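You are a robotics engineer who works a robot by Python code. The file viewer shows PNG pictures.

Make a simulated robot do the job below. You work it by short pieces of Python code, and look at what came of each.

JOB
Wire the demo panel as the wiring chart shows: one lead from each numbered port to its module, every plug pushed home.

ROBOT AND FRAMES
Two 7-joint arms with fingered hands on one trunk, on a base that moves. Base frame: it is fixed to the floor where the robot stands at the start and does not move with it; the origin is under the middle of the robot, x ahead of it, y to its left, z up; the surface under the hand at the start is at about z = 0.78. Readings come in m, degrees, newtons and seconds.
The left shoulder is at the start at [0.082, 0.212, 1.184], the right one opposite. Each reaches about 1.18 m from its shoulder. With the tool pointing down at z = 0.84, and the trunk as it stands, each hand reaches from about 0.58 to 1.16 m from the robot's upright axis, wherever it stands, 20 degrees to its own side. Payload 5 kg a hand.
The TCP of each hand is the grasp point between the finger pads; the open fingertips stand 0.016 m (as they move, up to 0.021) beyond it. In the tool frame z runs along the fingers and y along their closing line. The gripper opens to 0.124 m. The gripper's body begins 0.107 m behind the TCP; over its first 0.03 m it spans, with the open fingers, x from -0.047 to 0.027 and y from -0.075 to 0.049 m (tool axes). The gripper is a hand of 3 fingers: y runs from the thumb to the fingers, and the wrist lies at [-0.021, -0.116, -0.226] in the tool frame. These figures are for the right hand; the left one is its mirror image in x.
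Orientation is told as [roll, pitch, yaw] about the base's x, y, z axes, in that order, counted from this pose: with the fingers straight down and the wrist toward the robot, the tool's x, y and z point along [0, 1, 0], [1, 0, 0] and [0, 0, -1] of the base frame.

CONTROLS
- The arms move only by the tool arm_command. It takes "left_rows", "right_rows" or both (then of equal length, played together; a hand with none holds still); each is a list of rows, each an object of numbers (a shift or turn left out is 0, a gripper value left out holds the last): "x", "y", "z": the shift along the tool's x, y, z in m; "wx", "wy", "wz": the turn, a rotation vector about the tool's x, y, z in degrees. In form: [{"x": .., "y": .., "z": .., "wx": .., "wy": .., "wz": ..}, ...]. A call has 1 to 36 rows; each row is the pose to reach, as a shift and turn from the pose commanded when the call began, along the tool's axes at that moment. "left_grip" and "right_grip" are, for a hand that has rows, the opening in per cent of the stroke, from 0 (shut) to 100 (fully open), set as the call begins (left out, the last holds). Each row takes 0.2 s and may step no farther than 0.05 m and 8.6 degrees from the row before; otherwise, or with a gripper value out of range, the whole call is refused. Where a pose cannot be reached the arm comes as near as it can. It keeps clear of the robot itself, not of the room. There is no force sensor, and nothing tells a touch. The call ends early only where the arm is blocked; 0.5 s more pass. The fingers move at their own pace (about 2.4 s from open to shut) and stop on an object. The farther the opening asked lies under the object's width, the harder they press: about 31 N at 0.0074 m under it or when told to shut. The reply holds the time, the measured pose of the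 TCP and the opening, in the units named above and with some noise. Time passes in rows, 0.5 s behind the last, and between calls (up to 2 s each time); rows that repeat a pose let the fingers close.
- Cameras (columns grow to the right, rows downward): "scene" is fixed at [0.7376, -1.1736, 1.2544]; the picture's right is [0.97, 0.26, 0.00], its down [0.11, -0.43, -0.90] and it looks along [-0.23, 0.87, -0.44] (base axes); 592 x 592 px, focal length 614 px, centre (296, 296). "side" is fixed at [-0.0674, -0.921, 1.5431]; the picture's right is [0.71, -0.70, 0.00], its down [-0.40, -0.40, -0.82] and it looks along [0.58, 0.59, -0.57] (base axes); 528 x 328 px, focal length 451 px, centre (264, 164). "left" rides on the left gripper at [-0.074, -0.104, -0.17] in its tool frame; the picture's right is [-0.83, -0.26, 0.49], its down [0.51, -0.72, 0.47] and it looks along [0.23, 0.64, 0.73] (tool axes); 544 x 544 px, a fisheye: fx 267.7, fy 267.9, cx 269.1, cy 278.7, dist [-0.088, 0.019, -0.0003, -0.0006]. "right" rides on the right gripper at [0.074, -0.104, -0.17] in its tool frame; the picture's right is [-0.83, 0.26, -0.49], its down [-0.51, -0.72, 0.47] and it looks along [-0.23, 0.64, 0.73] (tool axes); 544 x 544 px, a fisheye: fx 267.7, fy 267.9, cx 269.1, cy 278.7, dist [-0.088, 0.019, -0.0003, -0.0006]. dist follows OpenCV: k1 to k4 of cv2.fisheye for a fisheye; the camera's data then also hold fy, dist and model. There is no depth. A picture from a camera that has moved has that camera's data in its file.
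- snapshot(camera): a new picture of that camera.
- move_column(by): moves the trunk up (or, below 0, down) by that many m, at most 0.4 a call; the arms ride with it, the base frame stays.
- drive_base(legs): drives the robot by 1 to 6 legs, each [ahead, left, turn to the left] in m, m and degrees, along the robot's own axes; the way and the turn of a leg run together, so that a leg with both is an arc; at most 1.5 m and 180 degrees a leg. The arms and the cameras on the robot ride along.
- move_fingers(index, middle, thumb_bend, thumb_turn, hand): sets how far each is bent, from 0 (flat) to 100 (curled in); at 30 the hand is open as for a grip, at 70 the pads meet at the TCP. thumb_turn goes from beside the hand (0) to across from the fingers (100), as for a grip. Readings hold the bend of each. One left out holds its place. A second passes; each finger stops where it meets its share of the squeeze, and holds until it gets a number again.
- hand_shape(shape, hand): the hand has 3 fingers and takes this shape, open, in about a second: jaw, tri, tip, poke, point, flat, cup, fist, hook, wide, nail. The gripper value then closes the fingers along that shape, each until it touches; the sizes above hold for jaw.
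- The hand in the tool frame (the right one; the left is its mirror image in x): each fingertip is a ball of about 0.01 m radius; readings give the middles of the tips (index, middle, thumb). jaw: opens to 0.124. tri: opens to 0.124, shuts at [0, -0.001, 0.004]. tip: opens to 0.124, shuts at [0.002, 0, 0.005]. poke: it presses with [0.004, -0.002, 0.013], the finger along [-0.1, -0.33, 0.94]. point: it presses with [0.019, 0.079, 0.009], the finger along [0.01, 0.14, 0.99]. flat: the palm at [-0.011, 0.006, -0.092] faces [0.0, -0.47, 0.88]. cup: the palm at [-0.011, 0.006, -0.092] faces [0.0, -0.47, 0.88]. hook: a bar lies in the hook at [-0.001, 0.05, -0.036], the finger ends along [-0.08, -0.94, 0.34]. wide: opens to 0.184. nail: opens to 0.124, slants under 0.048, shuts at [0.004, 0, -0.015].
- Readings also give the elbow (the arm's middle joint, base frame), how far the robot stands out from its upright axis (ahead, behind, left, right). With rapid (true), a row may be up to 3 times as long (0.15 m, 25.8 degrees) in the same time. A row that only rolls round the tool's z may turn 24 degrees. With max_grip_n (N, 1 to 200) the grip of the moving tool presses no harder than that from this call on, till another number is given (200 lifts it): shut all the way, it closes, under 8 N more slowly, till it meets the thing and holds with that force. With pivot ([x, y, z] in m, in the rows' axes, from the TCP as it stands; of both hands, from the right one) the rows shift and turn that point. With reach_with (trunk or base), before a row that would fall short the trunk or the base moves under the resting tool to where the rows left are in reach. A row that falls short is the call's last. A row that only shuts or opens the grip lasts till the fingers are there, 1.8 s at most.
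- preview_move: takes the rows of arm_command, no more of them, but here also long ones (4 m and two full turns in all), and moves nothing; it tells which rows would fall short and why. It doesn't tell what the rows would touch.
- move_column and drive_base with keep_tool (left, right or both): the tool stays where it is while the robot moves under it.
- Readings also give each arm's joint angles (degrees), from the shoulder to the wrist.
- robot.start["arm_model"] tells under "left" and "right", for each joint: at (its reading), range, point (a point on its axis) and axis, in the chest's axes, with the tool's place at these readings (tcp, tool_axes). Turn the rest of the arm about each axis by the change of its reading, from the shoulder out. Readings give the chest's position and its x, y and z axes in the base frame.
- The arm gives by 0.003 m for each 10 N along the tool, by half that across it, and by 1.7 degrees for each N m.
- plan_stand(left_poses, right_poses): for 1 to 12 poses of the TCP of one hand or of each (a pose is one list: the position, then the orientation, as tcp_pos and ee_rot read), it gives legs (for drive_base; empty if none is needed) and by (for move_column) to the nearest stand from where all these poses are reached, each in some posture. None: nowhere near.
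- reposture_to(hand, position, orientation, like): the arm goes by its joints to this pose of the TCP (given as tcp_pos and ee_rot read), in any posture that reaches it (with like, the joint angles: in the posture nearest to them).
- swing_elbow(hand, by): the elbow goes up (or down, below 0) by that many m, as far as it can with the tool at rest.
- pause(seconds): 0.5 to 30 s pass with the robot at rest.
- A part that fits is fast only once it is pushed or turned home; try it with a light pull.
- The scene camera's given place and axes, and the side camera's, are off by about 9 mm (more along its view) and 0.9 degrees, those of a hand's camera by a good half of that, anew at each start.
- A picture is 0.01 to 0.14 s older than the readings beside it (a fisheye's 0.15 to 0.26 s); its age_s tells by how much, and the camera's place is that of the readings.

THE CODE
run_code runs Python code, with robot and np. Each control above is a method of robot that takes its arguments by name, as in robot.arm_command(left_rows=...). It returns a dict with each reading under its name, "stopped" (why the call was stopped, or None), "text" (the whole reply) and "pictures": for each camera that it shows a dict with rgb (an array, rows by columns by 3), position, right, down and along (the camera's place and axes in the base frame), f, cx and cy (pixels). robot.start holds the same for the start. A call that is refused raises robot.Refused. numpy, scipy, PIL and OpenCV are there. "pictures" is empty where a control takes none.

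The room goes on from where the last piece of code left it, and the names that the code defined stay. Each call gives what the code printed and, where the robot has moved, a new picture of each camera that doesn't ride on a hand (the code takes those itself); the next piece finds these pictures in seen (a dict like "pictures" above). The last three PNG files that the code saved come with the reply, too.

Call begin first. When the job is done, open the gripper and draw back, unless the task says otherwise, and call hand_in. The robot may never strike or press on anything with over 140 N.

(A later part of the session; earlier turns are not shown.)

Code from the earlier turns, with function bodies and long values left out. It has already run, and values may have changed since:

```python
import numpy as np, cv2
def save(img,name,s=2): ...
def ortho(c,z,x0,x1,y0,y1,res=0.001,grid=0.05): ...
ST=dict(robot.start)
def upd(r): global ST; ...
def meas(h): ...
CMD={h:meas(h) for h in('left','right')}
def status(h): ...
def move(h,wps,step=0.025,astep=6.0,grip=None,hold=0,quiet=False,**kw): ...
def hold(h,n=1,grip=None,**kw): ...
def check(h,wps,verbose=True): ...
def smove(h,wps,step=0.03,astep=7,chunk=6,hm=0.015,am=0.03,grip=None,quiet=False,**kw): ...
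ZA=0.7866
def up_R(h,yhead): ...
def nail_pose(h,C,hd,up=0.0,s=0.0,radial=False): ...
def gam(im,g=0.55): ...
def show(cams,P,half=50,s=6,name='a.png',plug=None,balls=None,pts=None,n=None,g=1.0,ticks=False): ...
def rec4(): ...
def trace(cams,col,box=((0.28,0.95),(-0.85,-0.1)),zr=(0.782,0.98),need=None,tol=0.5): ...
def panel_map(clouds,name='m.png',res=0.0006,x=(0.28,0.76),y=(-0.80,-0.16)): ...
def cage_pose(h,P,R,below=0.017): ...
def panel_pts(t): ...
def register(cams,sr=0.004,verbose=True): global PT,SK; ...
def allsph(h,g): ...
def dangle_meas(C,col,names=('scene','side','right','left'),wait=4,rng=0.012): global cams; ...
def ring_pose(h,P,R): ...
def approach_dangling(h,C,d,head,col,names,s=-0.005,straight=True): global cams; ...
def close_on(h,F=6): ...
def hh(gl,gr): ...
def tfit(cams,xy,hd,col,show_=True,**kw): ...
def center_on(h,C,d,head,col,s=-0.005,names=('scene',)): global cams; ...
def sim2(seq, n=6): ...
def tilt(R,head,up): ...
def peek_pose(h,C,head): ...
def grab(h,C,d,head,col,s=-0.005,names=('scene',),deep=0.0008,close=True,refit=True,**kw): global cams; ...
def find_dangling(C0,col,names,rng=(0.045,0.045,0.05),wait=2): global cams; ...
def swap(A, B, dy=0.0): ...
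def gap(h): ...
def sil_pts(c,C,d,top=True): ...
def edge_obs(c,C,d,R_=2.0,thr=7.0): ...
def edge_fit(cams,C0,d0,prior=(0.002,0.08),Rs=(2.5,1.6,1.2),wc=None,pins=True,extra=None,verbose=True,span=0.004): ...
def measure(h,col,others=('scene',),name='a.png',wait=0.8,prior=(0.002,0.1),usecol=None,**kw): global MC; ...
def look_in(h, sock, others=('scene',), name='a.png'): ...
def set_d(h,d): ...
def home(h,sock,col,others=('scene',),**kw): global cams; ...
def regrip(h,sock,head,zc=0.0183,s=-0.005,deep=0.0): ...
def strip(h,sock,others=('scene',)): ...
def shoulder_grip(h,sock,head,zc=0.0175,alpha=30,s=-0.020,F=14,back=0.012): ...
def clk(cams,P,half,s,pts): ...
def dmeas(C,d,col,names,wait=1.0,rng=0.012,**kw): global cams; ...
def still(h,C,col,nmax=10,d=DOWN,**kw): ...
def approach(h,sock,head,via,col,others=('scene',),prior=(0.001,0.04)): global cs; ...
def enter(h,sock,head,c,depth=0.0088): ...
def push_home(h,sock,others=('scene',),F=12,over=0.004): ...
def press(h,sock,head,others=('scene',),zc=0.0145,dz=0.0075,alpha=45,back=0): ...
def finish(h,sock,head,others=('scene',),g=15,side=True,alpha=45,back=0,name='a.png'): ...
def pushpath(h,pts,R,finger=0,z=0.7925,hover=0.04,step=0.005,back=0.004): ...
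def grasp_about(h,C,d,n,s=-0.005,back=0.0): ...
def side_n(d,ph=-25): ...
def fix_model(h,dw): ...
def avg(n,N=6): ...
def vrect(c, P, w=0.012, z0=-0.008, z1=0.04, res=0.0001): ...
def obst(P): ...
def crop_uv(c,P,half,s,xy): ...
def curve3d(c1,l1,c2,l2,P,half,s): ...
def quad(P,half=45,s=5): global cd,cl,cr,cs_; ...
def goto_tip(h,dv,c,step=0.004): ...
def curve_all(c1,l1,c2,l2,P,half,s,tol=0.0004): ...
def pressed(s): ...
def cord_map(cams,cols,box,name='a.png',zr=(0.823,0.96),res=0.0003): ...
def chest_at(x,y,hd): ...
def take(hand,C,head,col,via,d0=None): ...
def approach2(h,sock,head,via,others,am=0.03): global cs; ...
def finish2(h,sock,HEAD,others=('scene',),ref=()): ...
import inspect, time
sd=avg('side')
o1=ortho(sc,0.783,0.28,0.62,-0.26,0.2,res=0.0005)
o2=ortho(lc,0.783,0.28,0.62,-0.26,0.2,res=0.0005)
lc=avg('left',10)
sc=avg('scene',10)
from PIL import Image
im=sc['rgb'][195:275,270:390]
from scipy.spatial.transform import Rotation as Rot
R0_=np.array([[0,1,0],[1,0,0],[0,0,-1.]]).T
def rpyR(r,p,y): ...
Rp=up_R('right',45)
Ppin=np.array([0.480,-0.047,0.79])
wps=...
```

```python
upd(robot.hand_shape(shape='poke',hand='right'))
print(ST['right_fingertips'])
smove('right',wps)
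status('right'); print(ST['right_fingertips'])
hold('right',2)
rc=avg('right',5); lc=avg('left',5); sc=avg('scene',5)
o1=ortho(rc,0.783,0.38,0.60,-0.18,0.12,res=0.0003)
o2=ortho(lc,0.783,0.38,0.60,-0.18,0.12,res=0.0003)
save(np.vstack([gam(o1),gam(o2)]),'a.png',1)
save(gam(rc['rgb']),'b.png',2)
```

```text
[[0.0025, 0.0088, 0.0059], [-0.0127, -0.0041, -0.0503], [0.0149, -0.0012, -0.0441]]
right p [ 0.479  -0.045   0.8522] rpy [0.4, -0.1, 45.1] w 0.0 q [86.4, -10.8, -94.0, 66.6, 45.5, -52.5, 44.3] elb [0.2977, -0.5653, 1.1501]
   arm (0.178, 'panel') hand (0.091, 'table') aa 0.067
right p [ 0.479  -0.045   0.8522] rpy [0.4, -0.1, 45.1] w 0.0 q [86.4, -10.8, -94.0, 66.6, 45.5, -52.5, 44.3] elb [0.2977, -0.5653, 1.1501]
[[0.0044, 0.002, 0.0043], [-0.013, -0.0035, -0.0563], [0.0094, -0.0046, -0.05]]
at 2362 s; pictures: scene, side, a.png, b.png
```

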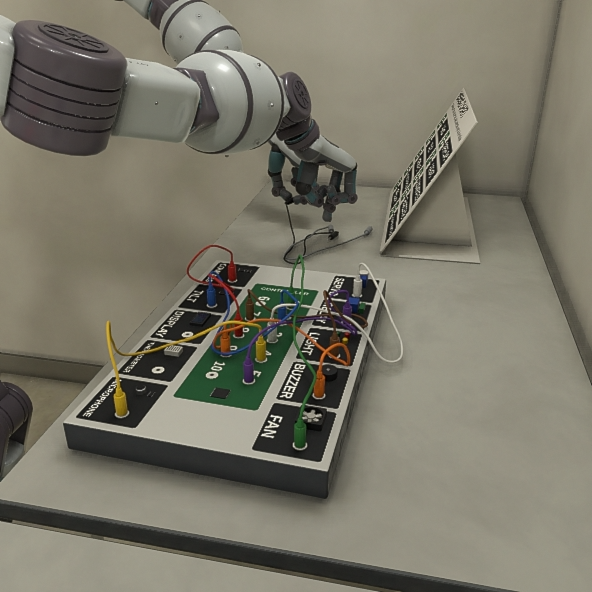

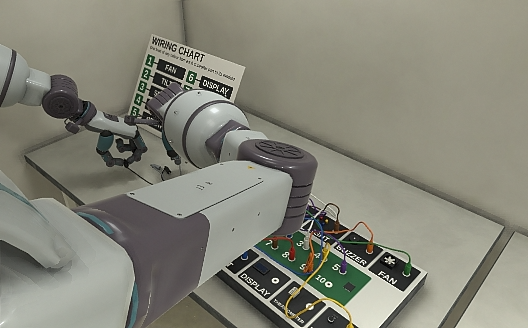

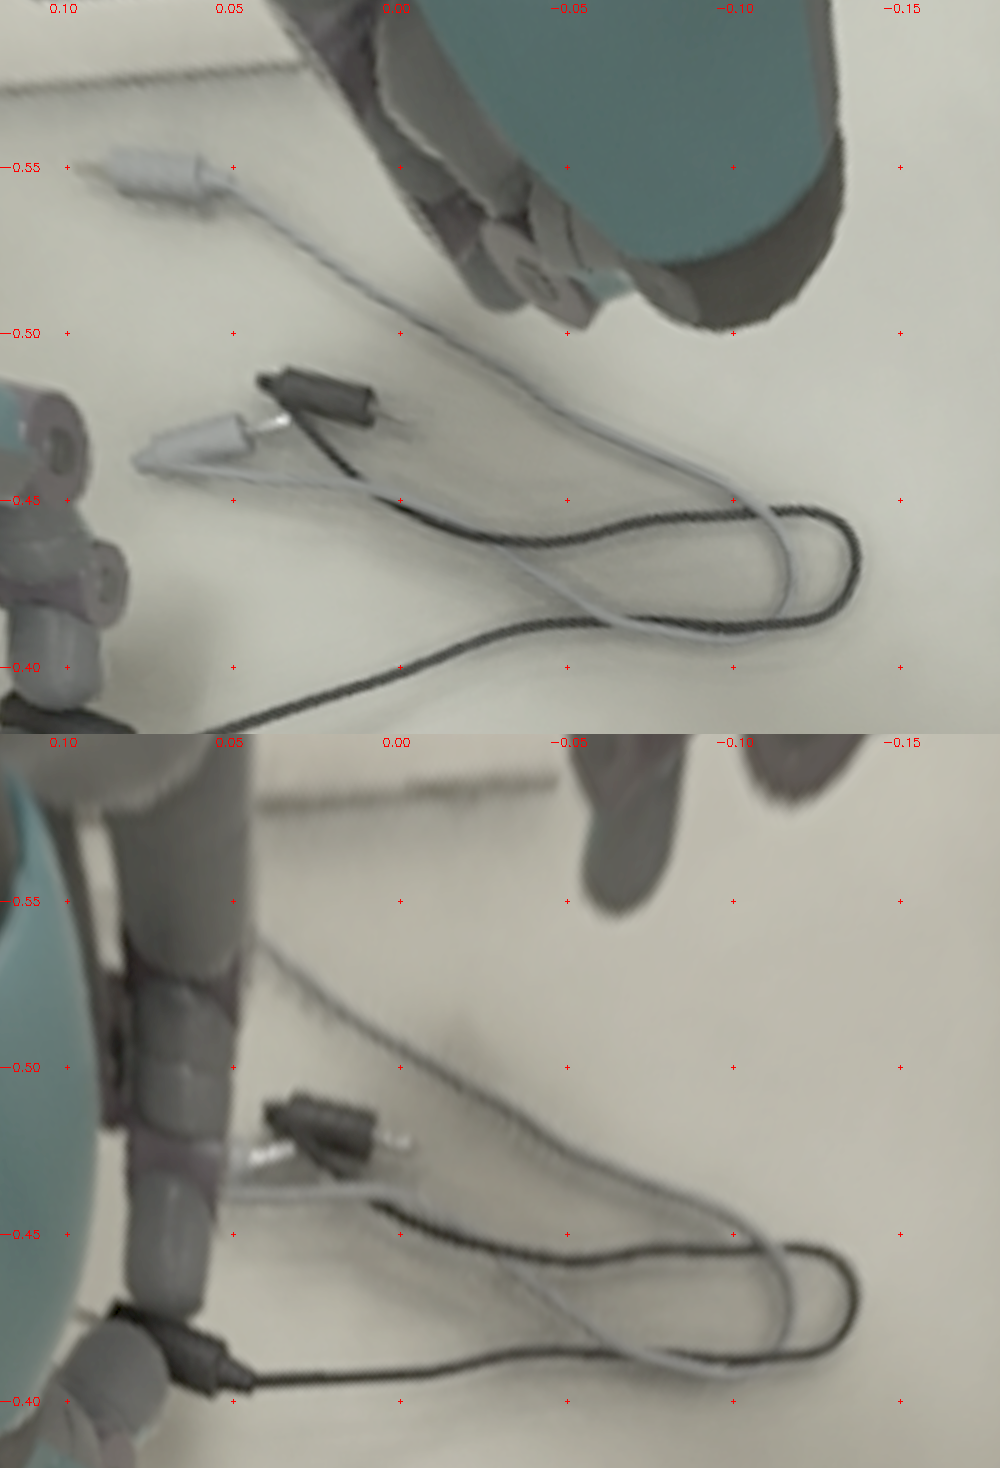

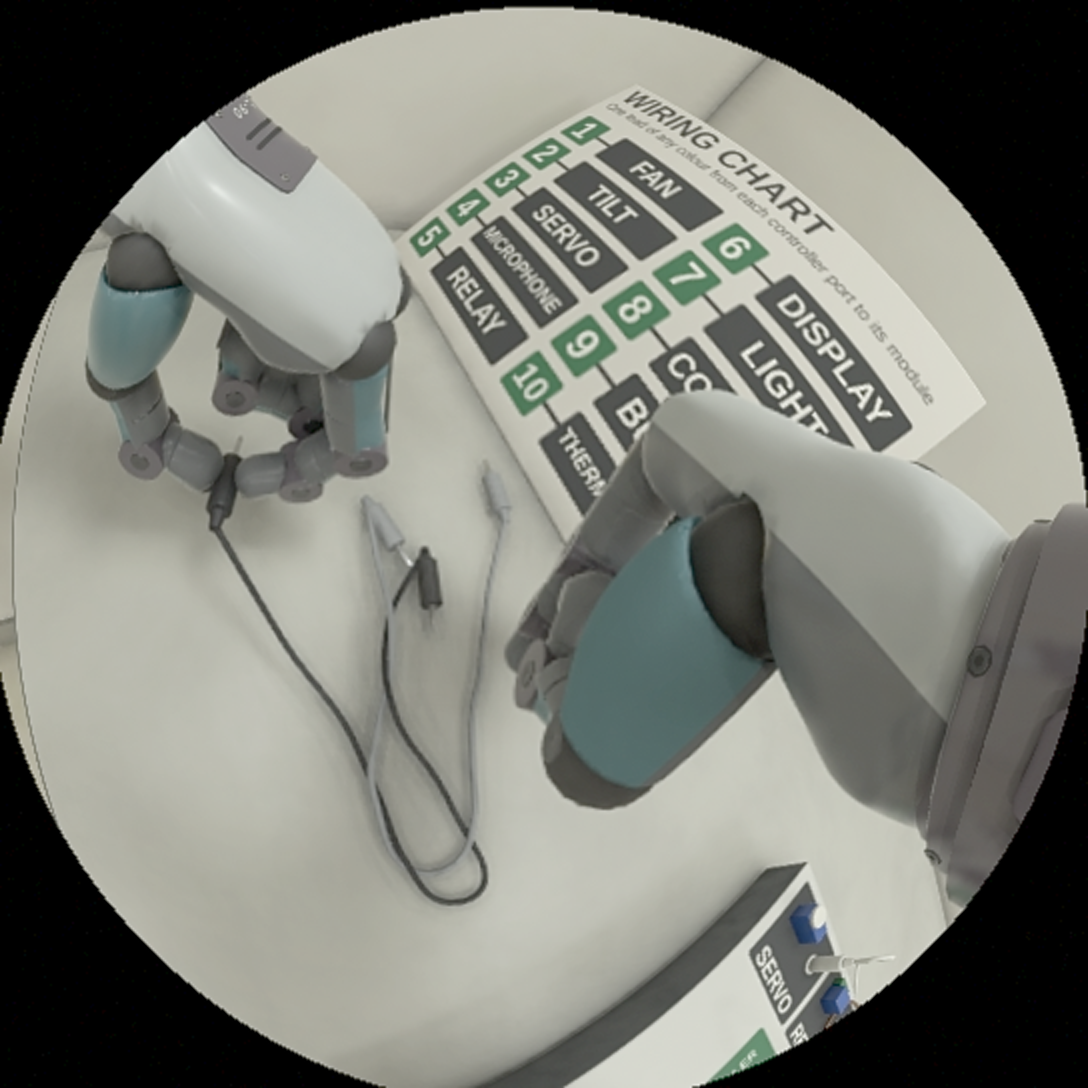

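```python
def ballw(h,f=0):
    p,R=meas(h); return p+R@np.array(ST[h+'_fingertips'][f])
hold('right',1)
tb=np.array(ST['right_fingertips'][0]); print(tb)
Pb=np.array([0.4757,-0.050,0.802])
move('right',[(Pb+[0,0,0.03]-Rp@tb,Rp),(Pb-Rp@tb,Rp)],step=0.01,hold=2)
print(ballw('right'))
rc=avg('right',4); lc=avg('left',4); sc=avg('scene',4)
show([lc,rc,sc],np.array([0.4757,-0.05,0.79]),half=35,s=7,name='a.png',pts=[np.array([0.4757,-0.05,0.7825]),ballw('right')])
```

```text
[0.0044 0.002  0.0043]
right p [ 0.4765 -0.0538  0.8095] rpy [0.4, -0.1, 45.1] w 0.0 q [80.9, -10.5, -91.8, 64.5, 40.9, -51.3, 41.7] elb [0.2796, -0.5693, 1.1137]
   err mm [-0.9  0.7  3.2] deg 0.42
[ 0.4748 -0.0493  0.8052]
at 2364 s; pictures: scene, side, a.png
```

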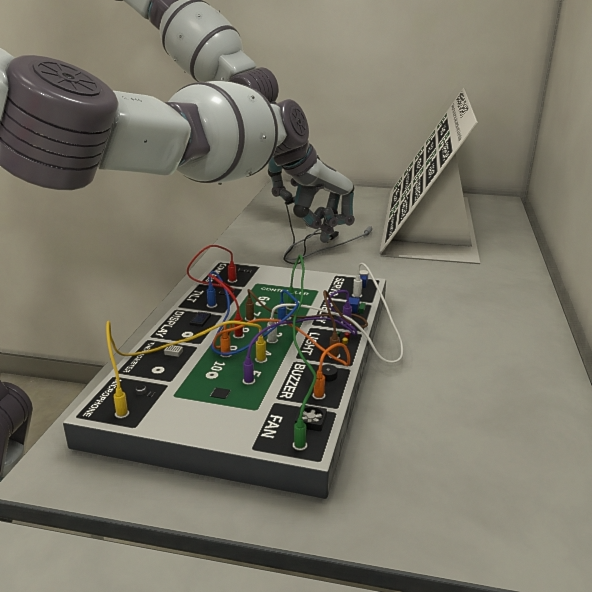

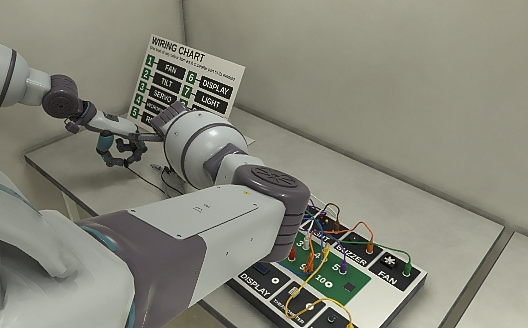

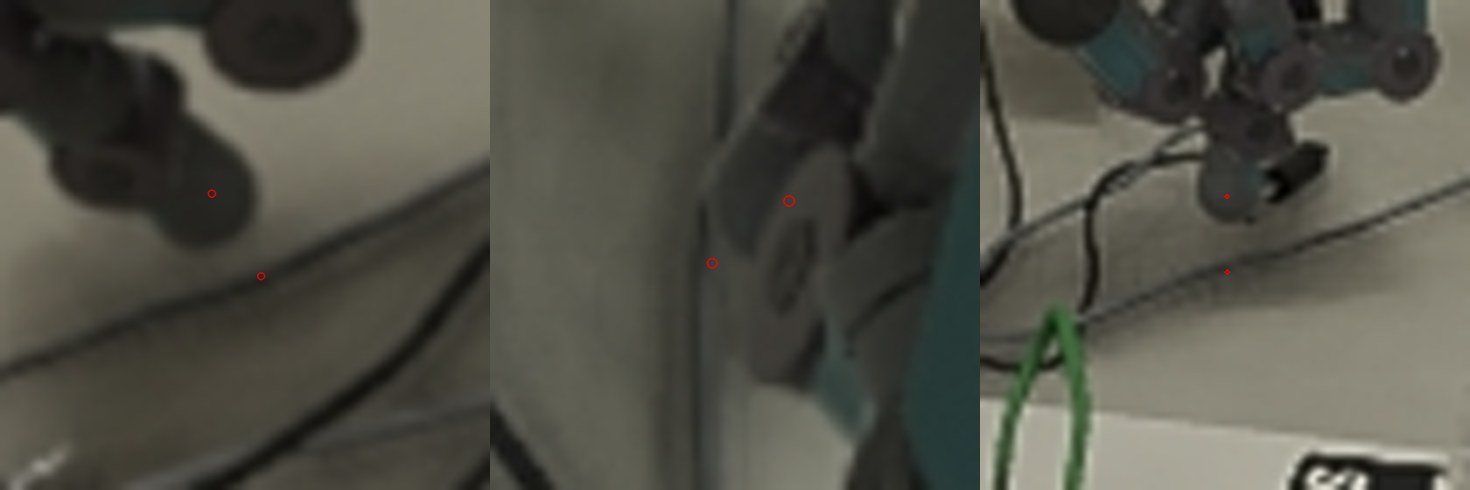

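```python
for dz in [0.006,0.004,0.003,0.002]:
    d=np.array([0.0002,-0.0002,-dz])
    move('right',[(CMD['right'][0]+d,Rp)],step=0.003,hold=1,quiet=True)
    print('cmd ball z',(CMD['right'][0]+Rp@tb).round(4),'meas',ballw('right').round(4), ST['right_fingertips'][0])
rc=avg('right',4); lc=avg('left',4); sc=avg('scene',4)
show([lc,rc,sc],np.array([0.4757,-0.05,0.79]),half=35,s=7,name='a.png',pts=[np.array([0.4757,-0.05,0.7825]),ballw('right')])
```

```text
cmd ball z [ 0.4759 -0.0502  0.796 ] meas [ 0.4752 -0.0499  0.8004] [0.0044, 0.002, 0.0043]
cmd ball z [ 0.4761 -0.0504  0.792 ] meas [ 0.4761 -0.0494  0.7963] [0.0044, 0.002, 0.0043]
cmd ball z [ 0.4763 -0.0506  0.789 ] meas [ 0.4759 -0.0502  0.7926] [0.0044, 0.002, 0.0043]
cmd ball z [ 0.4765 -0.0508  0.787 ] meas [ 0.4761 -0.0502  0.7932] [0.0045, 0.0013, 0.0045]
at 2367 s; pictures: scene, side, a.png
```

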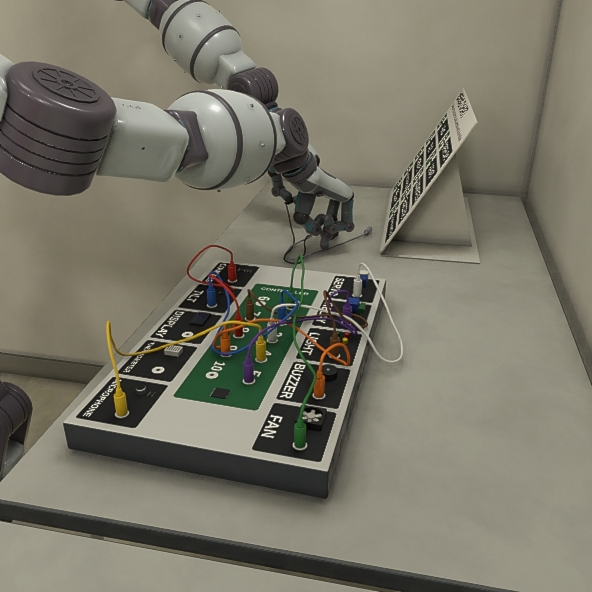

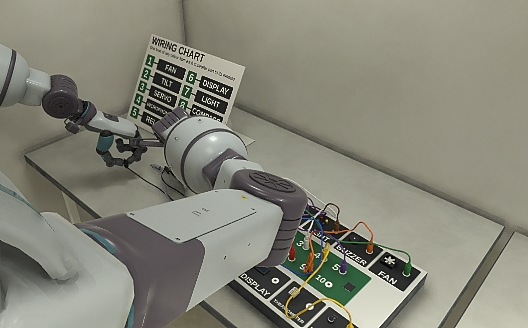

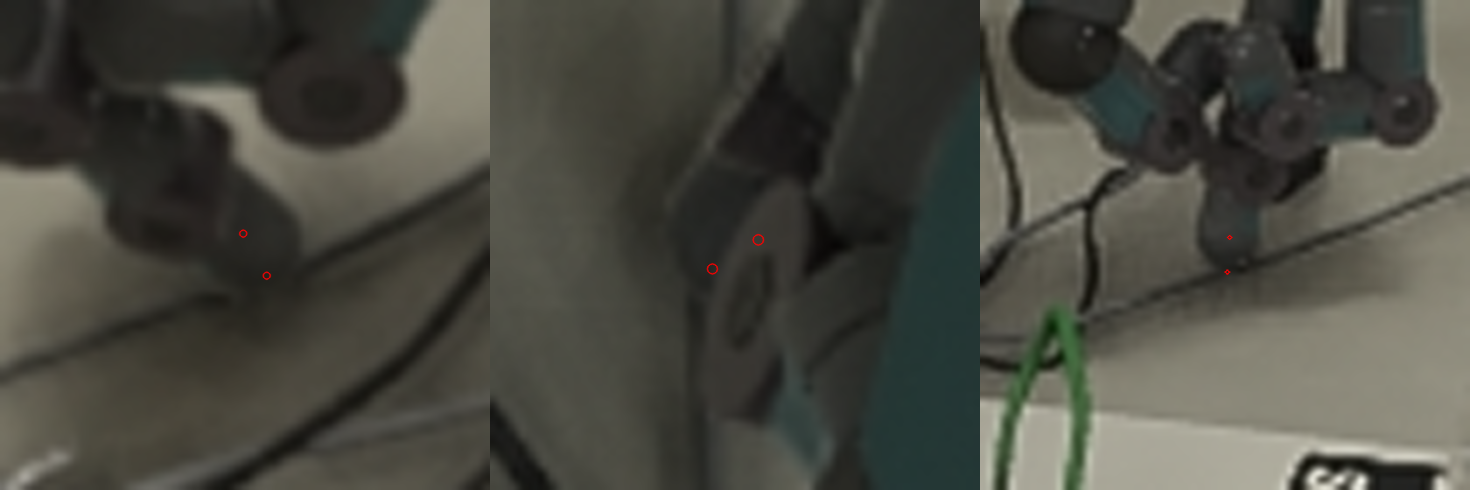

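```python
RL=CMD['left'][1].copy()
for P in [(0.35,0.14,0.85),(0.33,0.20,0.88),(0.30,0.22,1.0),(0.30,0.2,1.1)]:
    print(P,check('left',[(np.array(P),RL)],verbose=False))
def look_t(name='a.png',box=(0.28,0.60,-0.18,0.22)):
    rc=avg('right',3)
    o1=ortho(rc,0.783,*box,res=0.0004)
    save(gam(o1),name,1)
    return rc
move('left',[(np.array([0.355,0.13,0.84]),RL)],step=0.008,hold=1)
print(gap('left'))
rc=look_t('a.png')
```

```text
(0.35, 0.14, 0.85) {'hand': (0.076, 'table'), 'arm': (0.131, 'lwall'), 'aa': 0.094, 'ok': True, 'q': array([ 52.,  94., -70., 102.,  96., -18., -13.])}
(0.33, 0.2, 0.88) {'hand': (0.079, 'table'), 'arm': (0.099, 'lwall'), 'aa': 0.096, 'ok': True, 'q': array([ 55.,  98., -72.,  98., 118., -21., -36.])}
(0.3, 0.22, 1.0) {'hand': (0.088, 'table'), 'arm': (0.09, 'lwall'), 'aa': 0.089, 'ok': True, 'q': array([ 63., 108., -71., 103., 122., -30., -36.])}
(0.3, 0.2, 1.1) {'hand': (0.094, 'table'), 'arm': (0.107, 'lwall'), 'aa': 0.084, 'ok': True, 'q': array([ 66., 113., -63., 107., 118., -40., -28.])}
left p [0.3547 0.1273 0.8394] rpy [0.0, 0.0, -15.1] w 0.0049 q [51.0, 92.8, -68.9, 101.8, 91.3, -17.7, -9.3] elb [-0.1077, 0.2165, 1.3243]
   err mm [-0.3 -2.7 -0.6] deg 0.1
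0.0258
at 2369 s; pictures: scene, side, a.png
```

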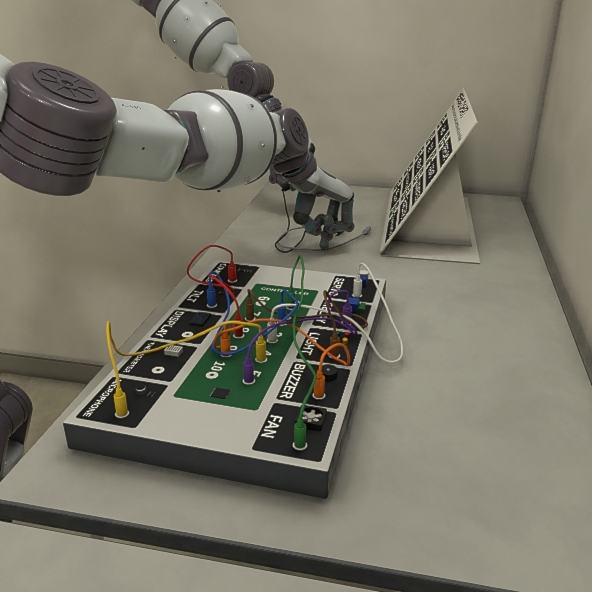

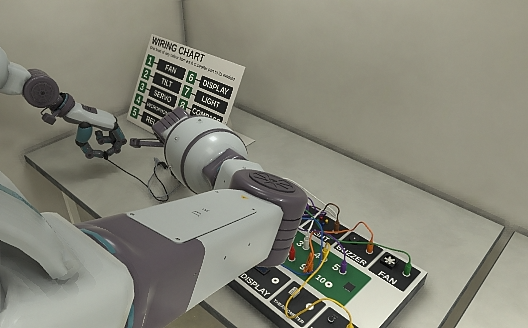

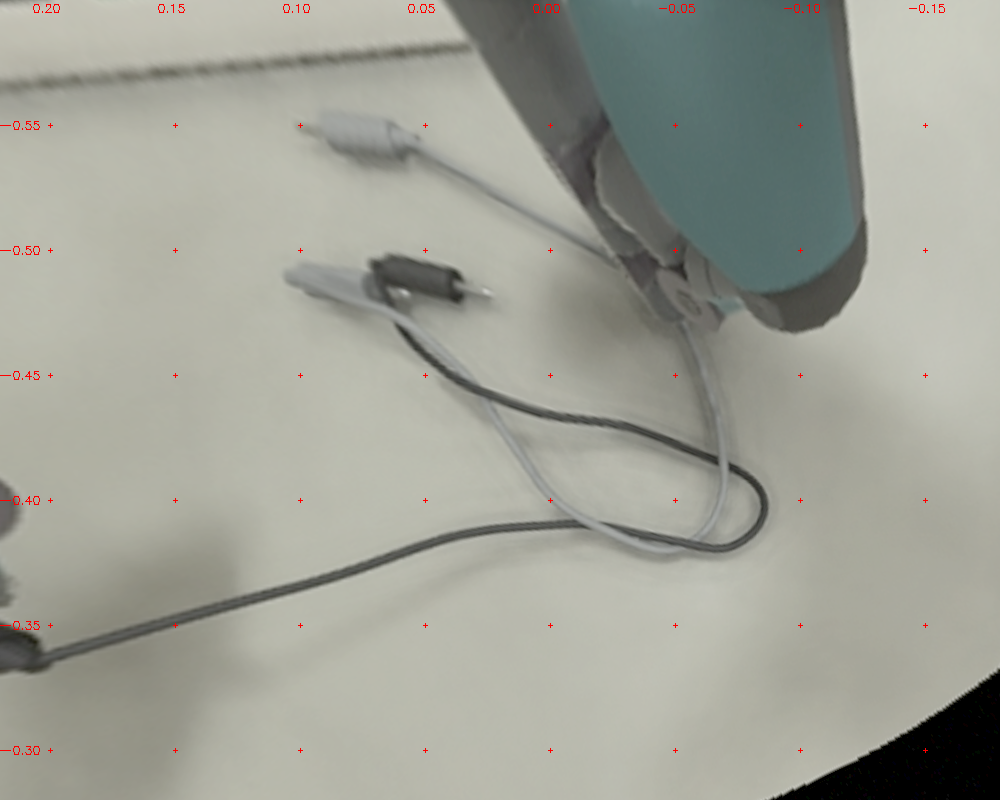

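```python
move('left',[(np.array([0.325,0.19,0.86]),RL)],step=0.008,hold=1)
print(gap('left'))
rc=look_t('a.png')
save(gam(rc['rgb']),'b.png',2)
```

```text
left p [0.3245 0.1882 0.86  ] rpy [0.0, 0.0, -15.0] w 0.0049 q [56.2, 97.4, -75.2, 98.5, 116.3, -18.3, -34.8] elb [-0.1358, 0.2164, 1.3512]
   err mm [-0.5 -1.8  0. ] deg 0.0
0.0258
at 2372 s; pictures: scene, side, a.png, b.png
```

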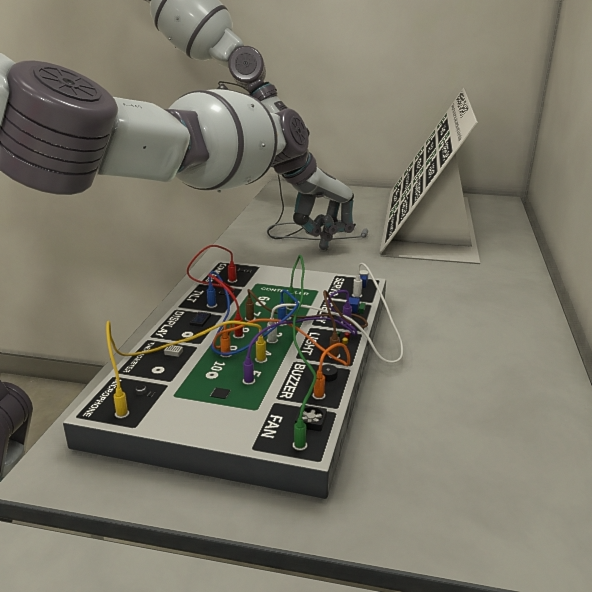

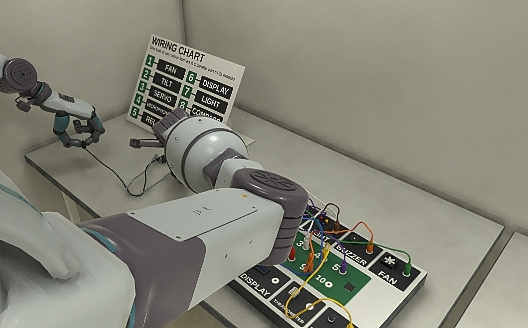

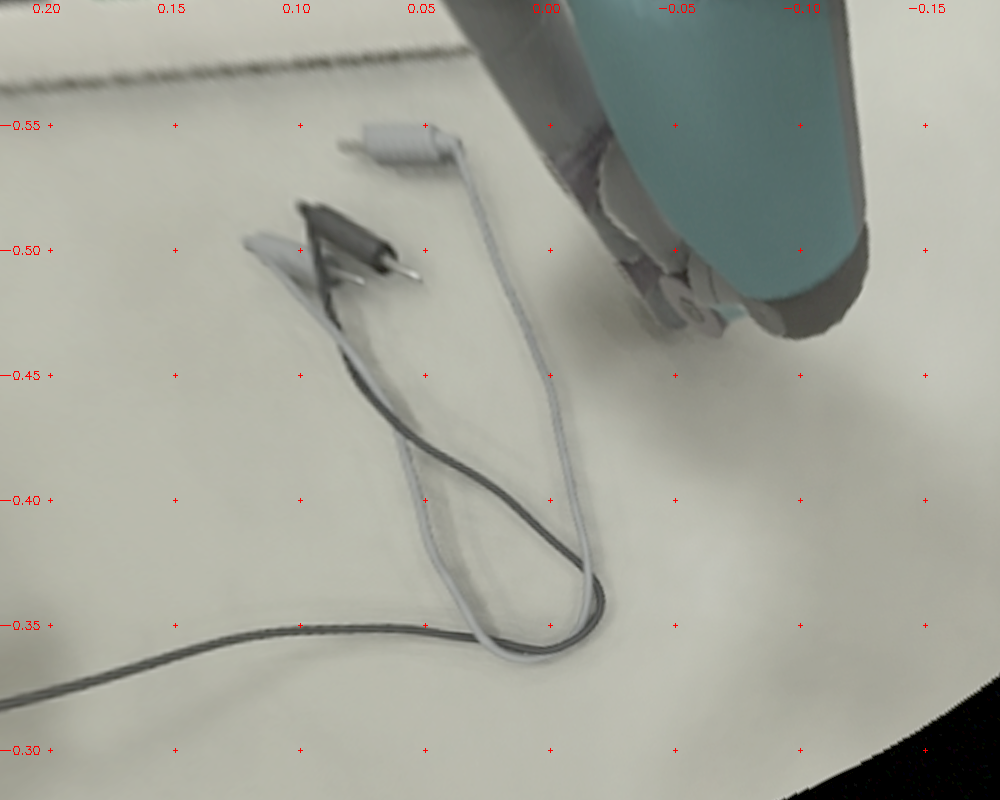

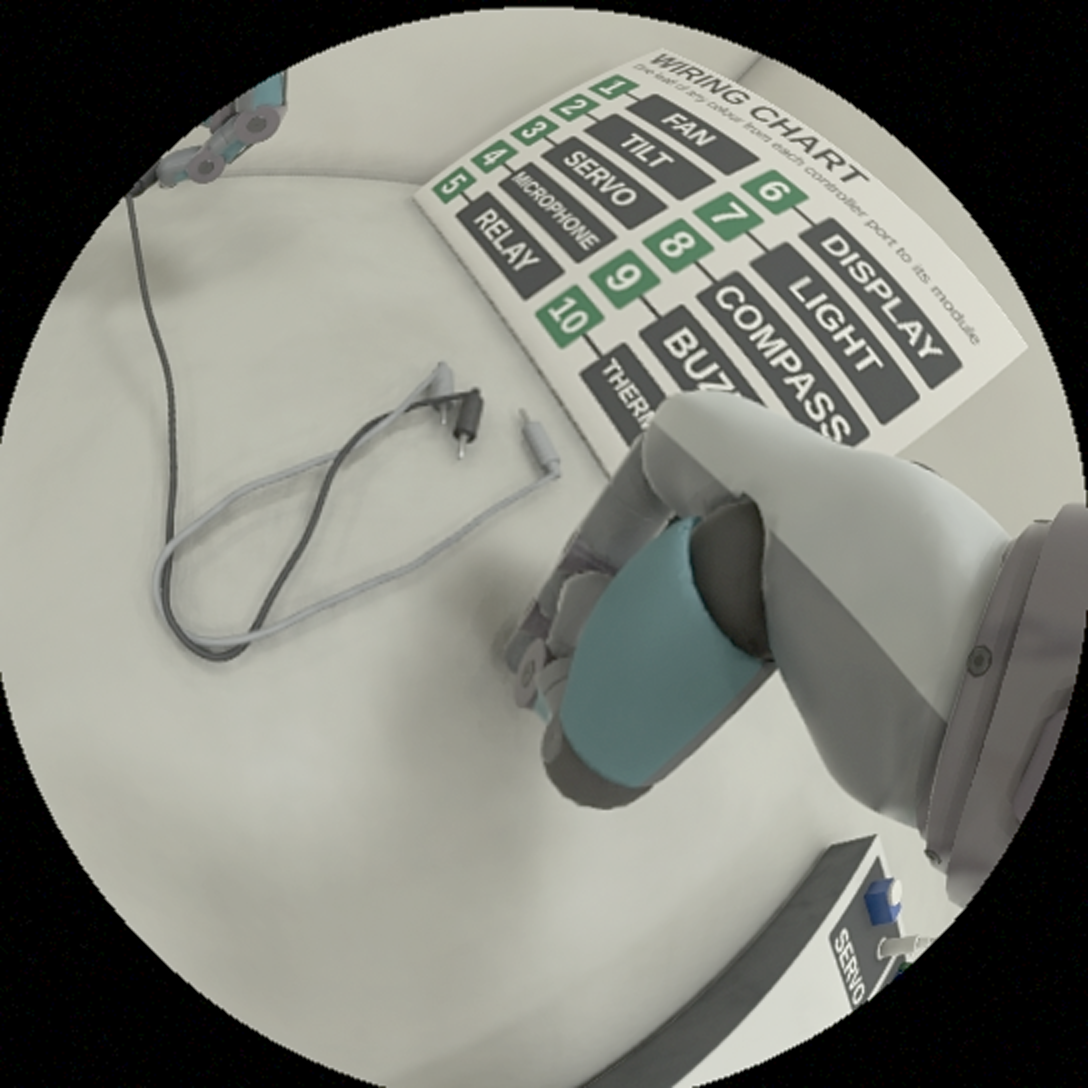

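```python
move('right',[(CMD['right'][0]+[0,0,0.04],Rp)],step=0.01,hold=1)
for yaw in (45,60,75):
    Rq=up_R('right',yaw)
    for P in [(0.543,0.058,0.80),(0.54,-0.08,0.80)]:
        print(yaw,P,check('right',[(np.array(P)+[0,0,0.04]-Rq@tb,Rq),(np.array(P)-Rq@tb,Rq)],verbose=False))
for hd in (-90,-70,-50):
    for xy in [(0.54,-0.08),(0.52,-0.05),(0.5,-0.1)]:
        g=nail_pose('right',np.array([*xy,ZA]),hd,up=0.0,s=0.004)
        g2=nail_pose('right',np.array([*xy,ZA]),hd,up=0.07,s=0.004)
        print(hd,xy,check('right',[g2,g],verbose=False))
print(g)
```

```text
right p [ 0.4768 -0.0539  0.8353] rpy [0.4, -0.1, 45.1] w 0.0 q [82.4, -9.7, -90.6, 67.1, 41.6, -53.6, 41.9] elb [0.2906, -0.5752, 1.1217]
   err mm [-1.4  1.4  4. ] deg 0.42
45 (0.543, 0.058, 0.8) {'hand': (0.018, 'chart'), 'arm': (0.127, 'panel'), 'aa': 0.169, 'ok': False, 'q': array([ 85., -20., -98.,  37.,  53., -42.,  37.])}
45 (0.54, -0.08, 0.8) {'hand': (0.029, 'chart'), 'arm': (0.134, 'panel'), 'aa': 0.216, 'ok': True, 'q': array([ 82., -10., -90.,  57.,  47., -47.,  33.])}
60 (0.543, 0.058, 0.8) {'hand': (0.026, 'chart'), 'arm': (0.131, 'panel'), 'aa': 0.176, 'ok': False, 'q': array([ 85., -20., -98.,  34.,  68., -37.,  12.])}
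60 (0.54, -0.08, 0.8) {'hand': (0.037, 'chart'), 'arm': (0.134, 'panel'), 'aa': 0.212, 'ok': True, 'q': array([ 83., -10., -90.,  53.,  63., -42.,   7.])}
75 (0.543, 0.058, 0.8) {'hand': (0.036, 'chart'), 'arm': (0.123, 'chart'), 'aa': 0.17, 'ok': False, 'q': array([ 86., -20., -98.,  32.,  85., -35., -15.])}
75 (0.54, -0.08, 0.8) {'hand': (0.043, 'table'), 'arm': (0.133, 'panel'), 'aa': 0.204, 'ok': True, 'q': array([ 83., -12., -87.,  45.,  80., -44., -23.])}
-90 (0.54, -0.08) {'hand': (0.013, 'table'), 'arm': (0.109, 'panel'), 'aa': 0.147, 'ok': False, 'q': array([ 77., -20., -90.,  48.,  24., -72.,  85.])}
-90 (0.52, -0.05) {'hand': (0.013, 'table'), 'arm': (0.107, 'panel'), 'aa': 0.136, 'ok': False, 'q': array([  82.,  -20., -102.,   48.,   35.,  -72.,   93.])}
-90 (0.5, -0.1) {'hand': (0.013, 'table'), 'arm': (0.1, 'panel'), 'aa': 0.157, 'ok': True, 'q': array([ 75., -15., -90.,  60.,  21., -78.,  88.])}
-70 (0.54, -0.08) {'hand': (0.013, 'table'), 'arm': (0.105, 'panel'), 'aa': 0.177, 'ok': True, 'q': array([ 78., -15., -90.,  53.,  27., -61.,  68.])}
-70 (0.52, -0.05) {'hand': (0.013, 'table'), 'arm': (0.107, 'panel'), 'aa': 0.144, 'ok': True, 'q': array([ 77., -18., -91.,  51.,  27., -62.,  69.])}
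-70 (0.5, -0.1) {'hand': (0.013, 'table'), 'arm': (0.101, 'panel'), 'aa': 0.192, 'ok': True, 'q': array([ 77., -10., -91.,  65.,  25., -66.,  72.])}
-50 (0.54, -0.08) {'hand': (0.004, 'chart'), 'arm': (0.107, 'panel'), 'aa': 0.215, 'ok': True, 'q': array([ 79., -12., -91.,  54.,  38., -49.,  45.])}
-50 (0.52, -0.05) {'hand': (0.013, 'table'), 'arm': (0.107, 'panel'), 'aa': 0.185, 'ok': True, 'q': array([ 79., -15., -91.,  52.,  37., -50.,  47.])}
-50 (0.5, -0.1) {'hand': (0.013, 'table'), 'arm': (0.104, 'panel'), 'aa': 0.226, 'ok': True, 'q': array([ 79.,  -7., -92.,  65.,  34., -53.,  51.])}
(array([ 0.506 , -0.1062,  0.7735]), array([[-0.5736,  0.8192,  0.    ],
       [ 0.8192,  0.5736,  0.    ],
       [ 0.    ,  0.    , -1.    ]]))
at 2373 s; pictures: scene, side
```

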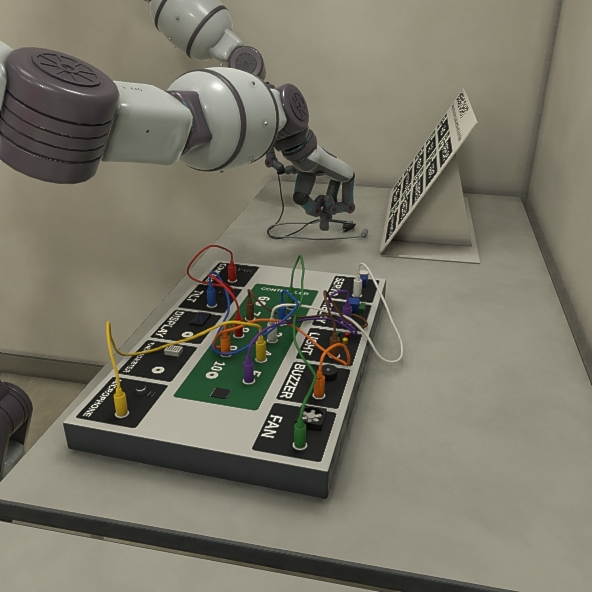

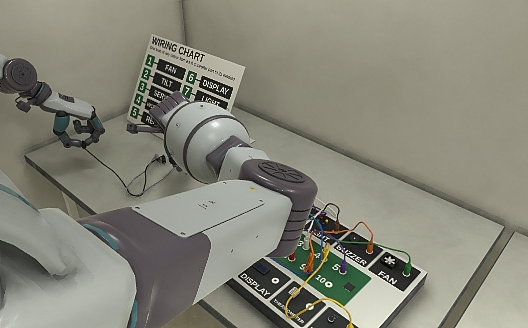

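```python
wr=[(np.array([0.48,-0.08,0.92]),Rp),(np.array([0.50,-0.22,1.02]),Rp)]
print(check('right',wr,verbose=False))
smove('right',wr)
wl=[(np.array([0.34,0.12,0.97]),RL),(np.array([0.36,0.05,1.05]),RL)]
print(check('left',wl,verbose=False))
move('left',wl,step=0.012,hold=2)
print(gap('left'))
rc=avg('right',3); sc=avg('scene',3)
save(gam(rc['rgb']),'a.png',2)
im=sc['rgb'][60:280,220:420]
Image.fromarray(np.clip(gam(im),0,255).astype(np.uint8)).resize((1000,1100),Image.BICUBIC).save('b.png')
```

```text
{'hand': (0.092, 'table'), 'arm': (0.171, 'panel'), 'aa': 0.2, 'ok': True, 'q': array([ 93.,  11., -82.,  94.,  53., -66.,  40.])}
right p [ 0.5003 -0.2214  1.0241] rpy [0.4, -0.3, 45.1] w 0.0 q [93.6, 11.2, -82.1, 94.1, 53.8, -65.7, 39.5] elb [0.3287, -0.7493, 1.2118]
   arm (0.3, 'panel') hand (0.187, 'chart') aa 0.376
{'hand': (0.121, 'table'), 'arm': (0.113, 'lwall'), 'aa': 0.213, 'ok': True, 'q': array([ 57., 103., -53., 119.,  88., -37.,   7.])}
left p [0.3602 0.0481 1.0512] rpy [0.0, 0.0, -15.0] w 0.0052 q [58.4, 102.2, -54.2, 118.9, 87.1, -37.5, 7.8] elb [-0.1559, 0.2091, 1.3961]
   err mm [ 0.2 -1.9  1.2] deg 0.0
0.0258
at 2382 s; pictures: scene, side, a.png, b.png
```

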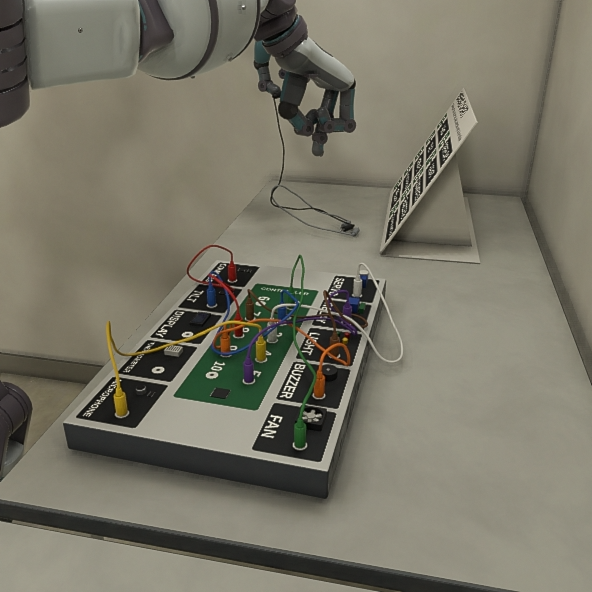

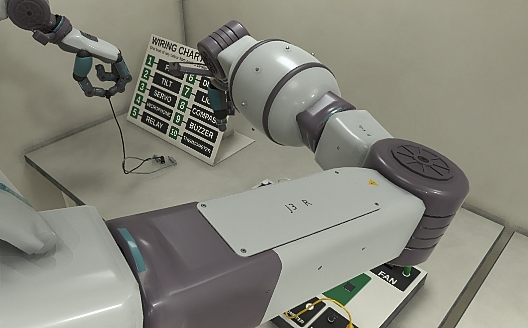

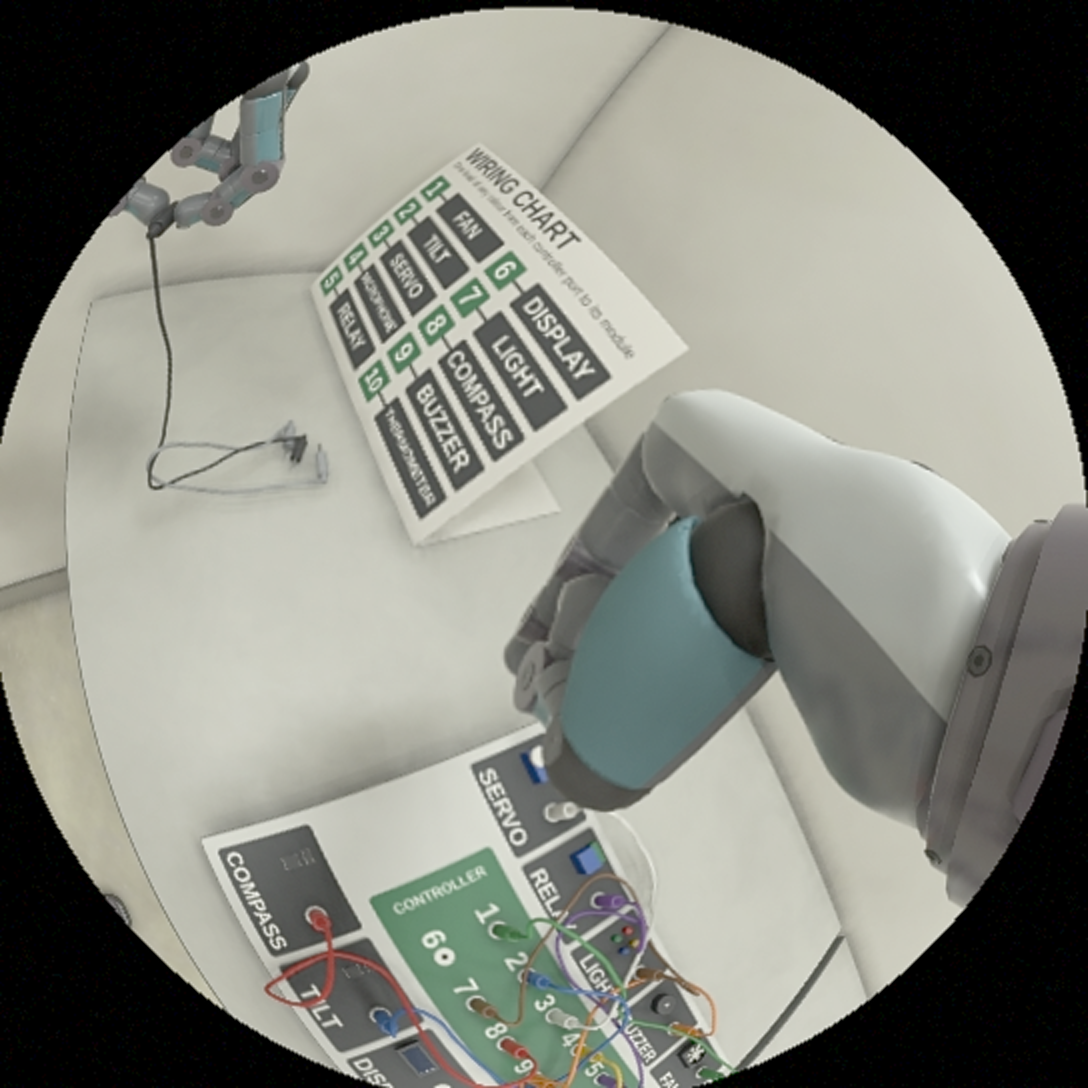

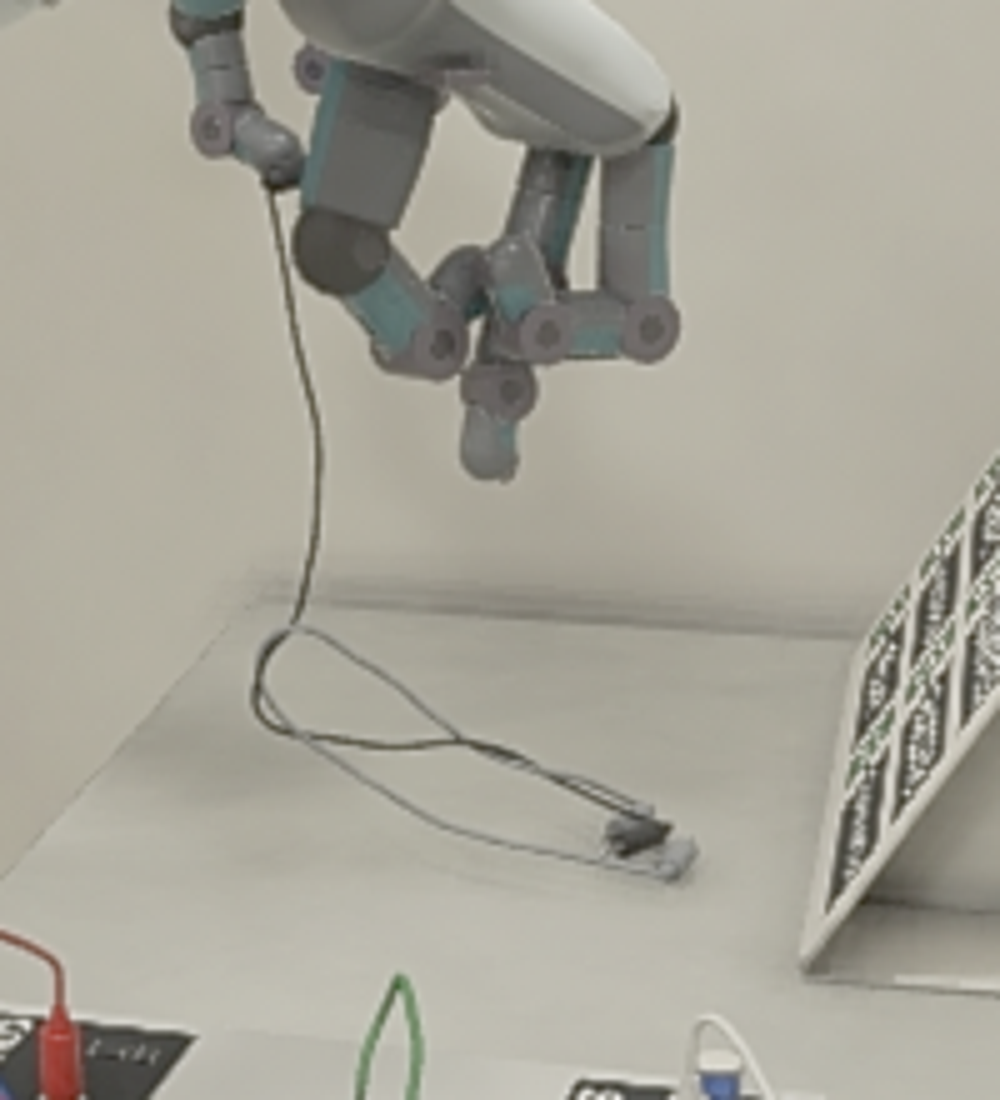

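```python
wr=[(np.array([0.52,-0.30,1.06]),Rp)]
smove('right',wr)
wl=[(np.array([0.40,0.0,1.16]),RL)]
print(check('left',wl,verbose=False))
move('left',wl,step=0.01,hold=2)
print(gap('left'))
def look_s(name='b.png'):
    sc=avg('scene',3)
    im=sc['rgb'][40:280,220:420]
    Image.fromarray(np.clip(gam(im),0,255).astype(np.uint8)).resize((1000,1200),Image.BICUBIC).save(name)
    return sc
def look_r(name='a.png',box=(110,330,30,250)):
    rc=avg('right',3)
    im=rc['rgb'][box[0]:box[1],box[2]:box[3]]
    Image.fromarray(np.clip(im,0,255).astype(np.uint8)).resize((im.shape[1]*5,im.shape[0]*5),Image.BICUBIC).save(name)
    return rc
sc=look_s(); rc=look_r()
```

```text
right p [ 0.5206 -0.3006  1.0637] rpy [0.4, -0.2, 45.1] w 0.0 q [95.8, 19.6, -79.3, 98.6, 59.6, -66.4, 34.7] elb [0.3217, -0.8168, 1.235]
   arm (0.269, 'mini') hand (0.229, 'chart') aa 0.29
{'hand': (0.291, 'lwall'), 'arm': (0.135, 'lwall'), 'aa': 0.241, 'ok': True, 'q': array([ 64.,  94., -40., 119.,  87., -58.,  14.])}
left p [ 0.3985 -0.0018  1.1628] rpy [0.0, 0.0, -15.0] w 0.0052 q [63.3, 94.5, -39.3, 119.2, 87.5, -57.7, 13.8] elb [-0.118, 0.2137, 1.3552]
   err mm [-1.5 -1.8  2.8] deg 0.0
0.0258
at 2387 s; pictures: scene, side, b.png, a.png
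```

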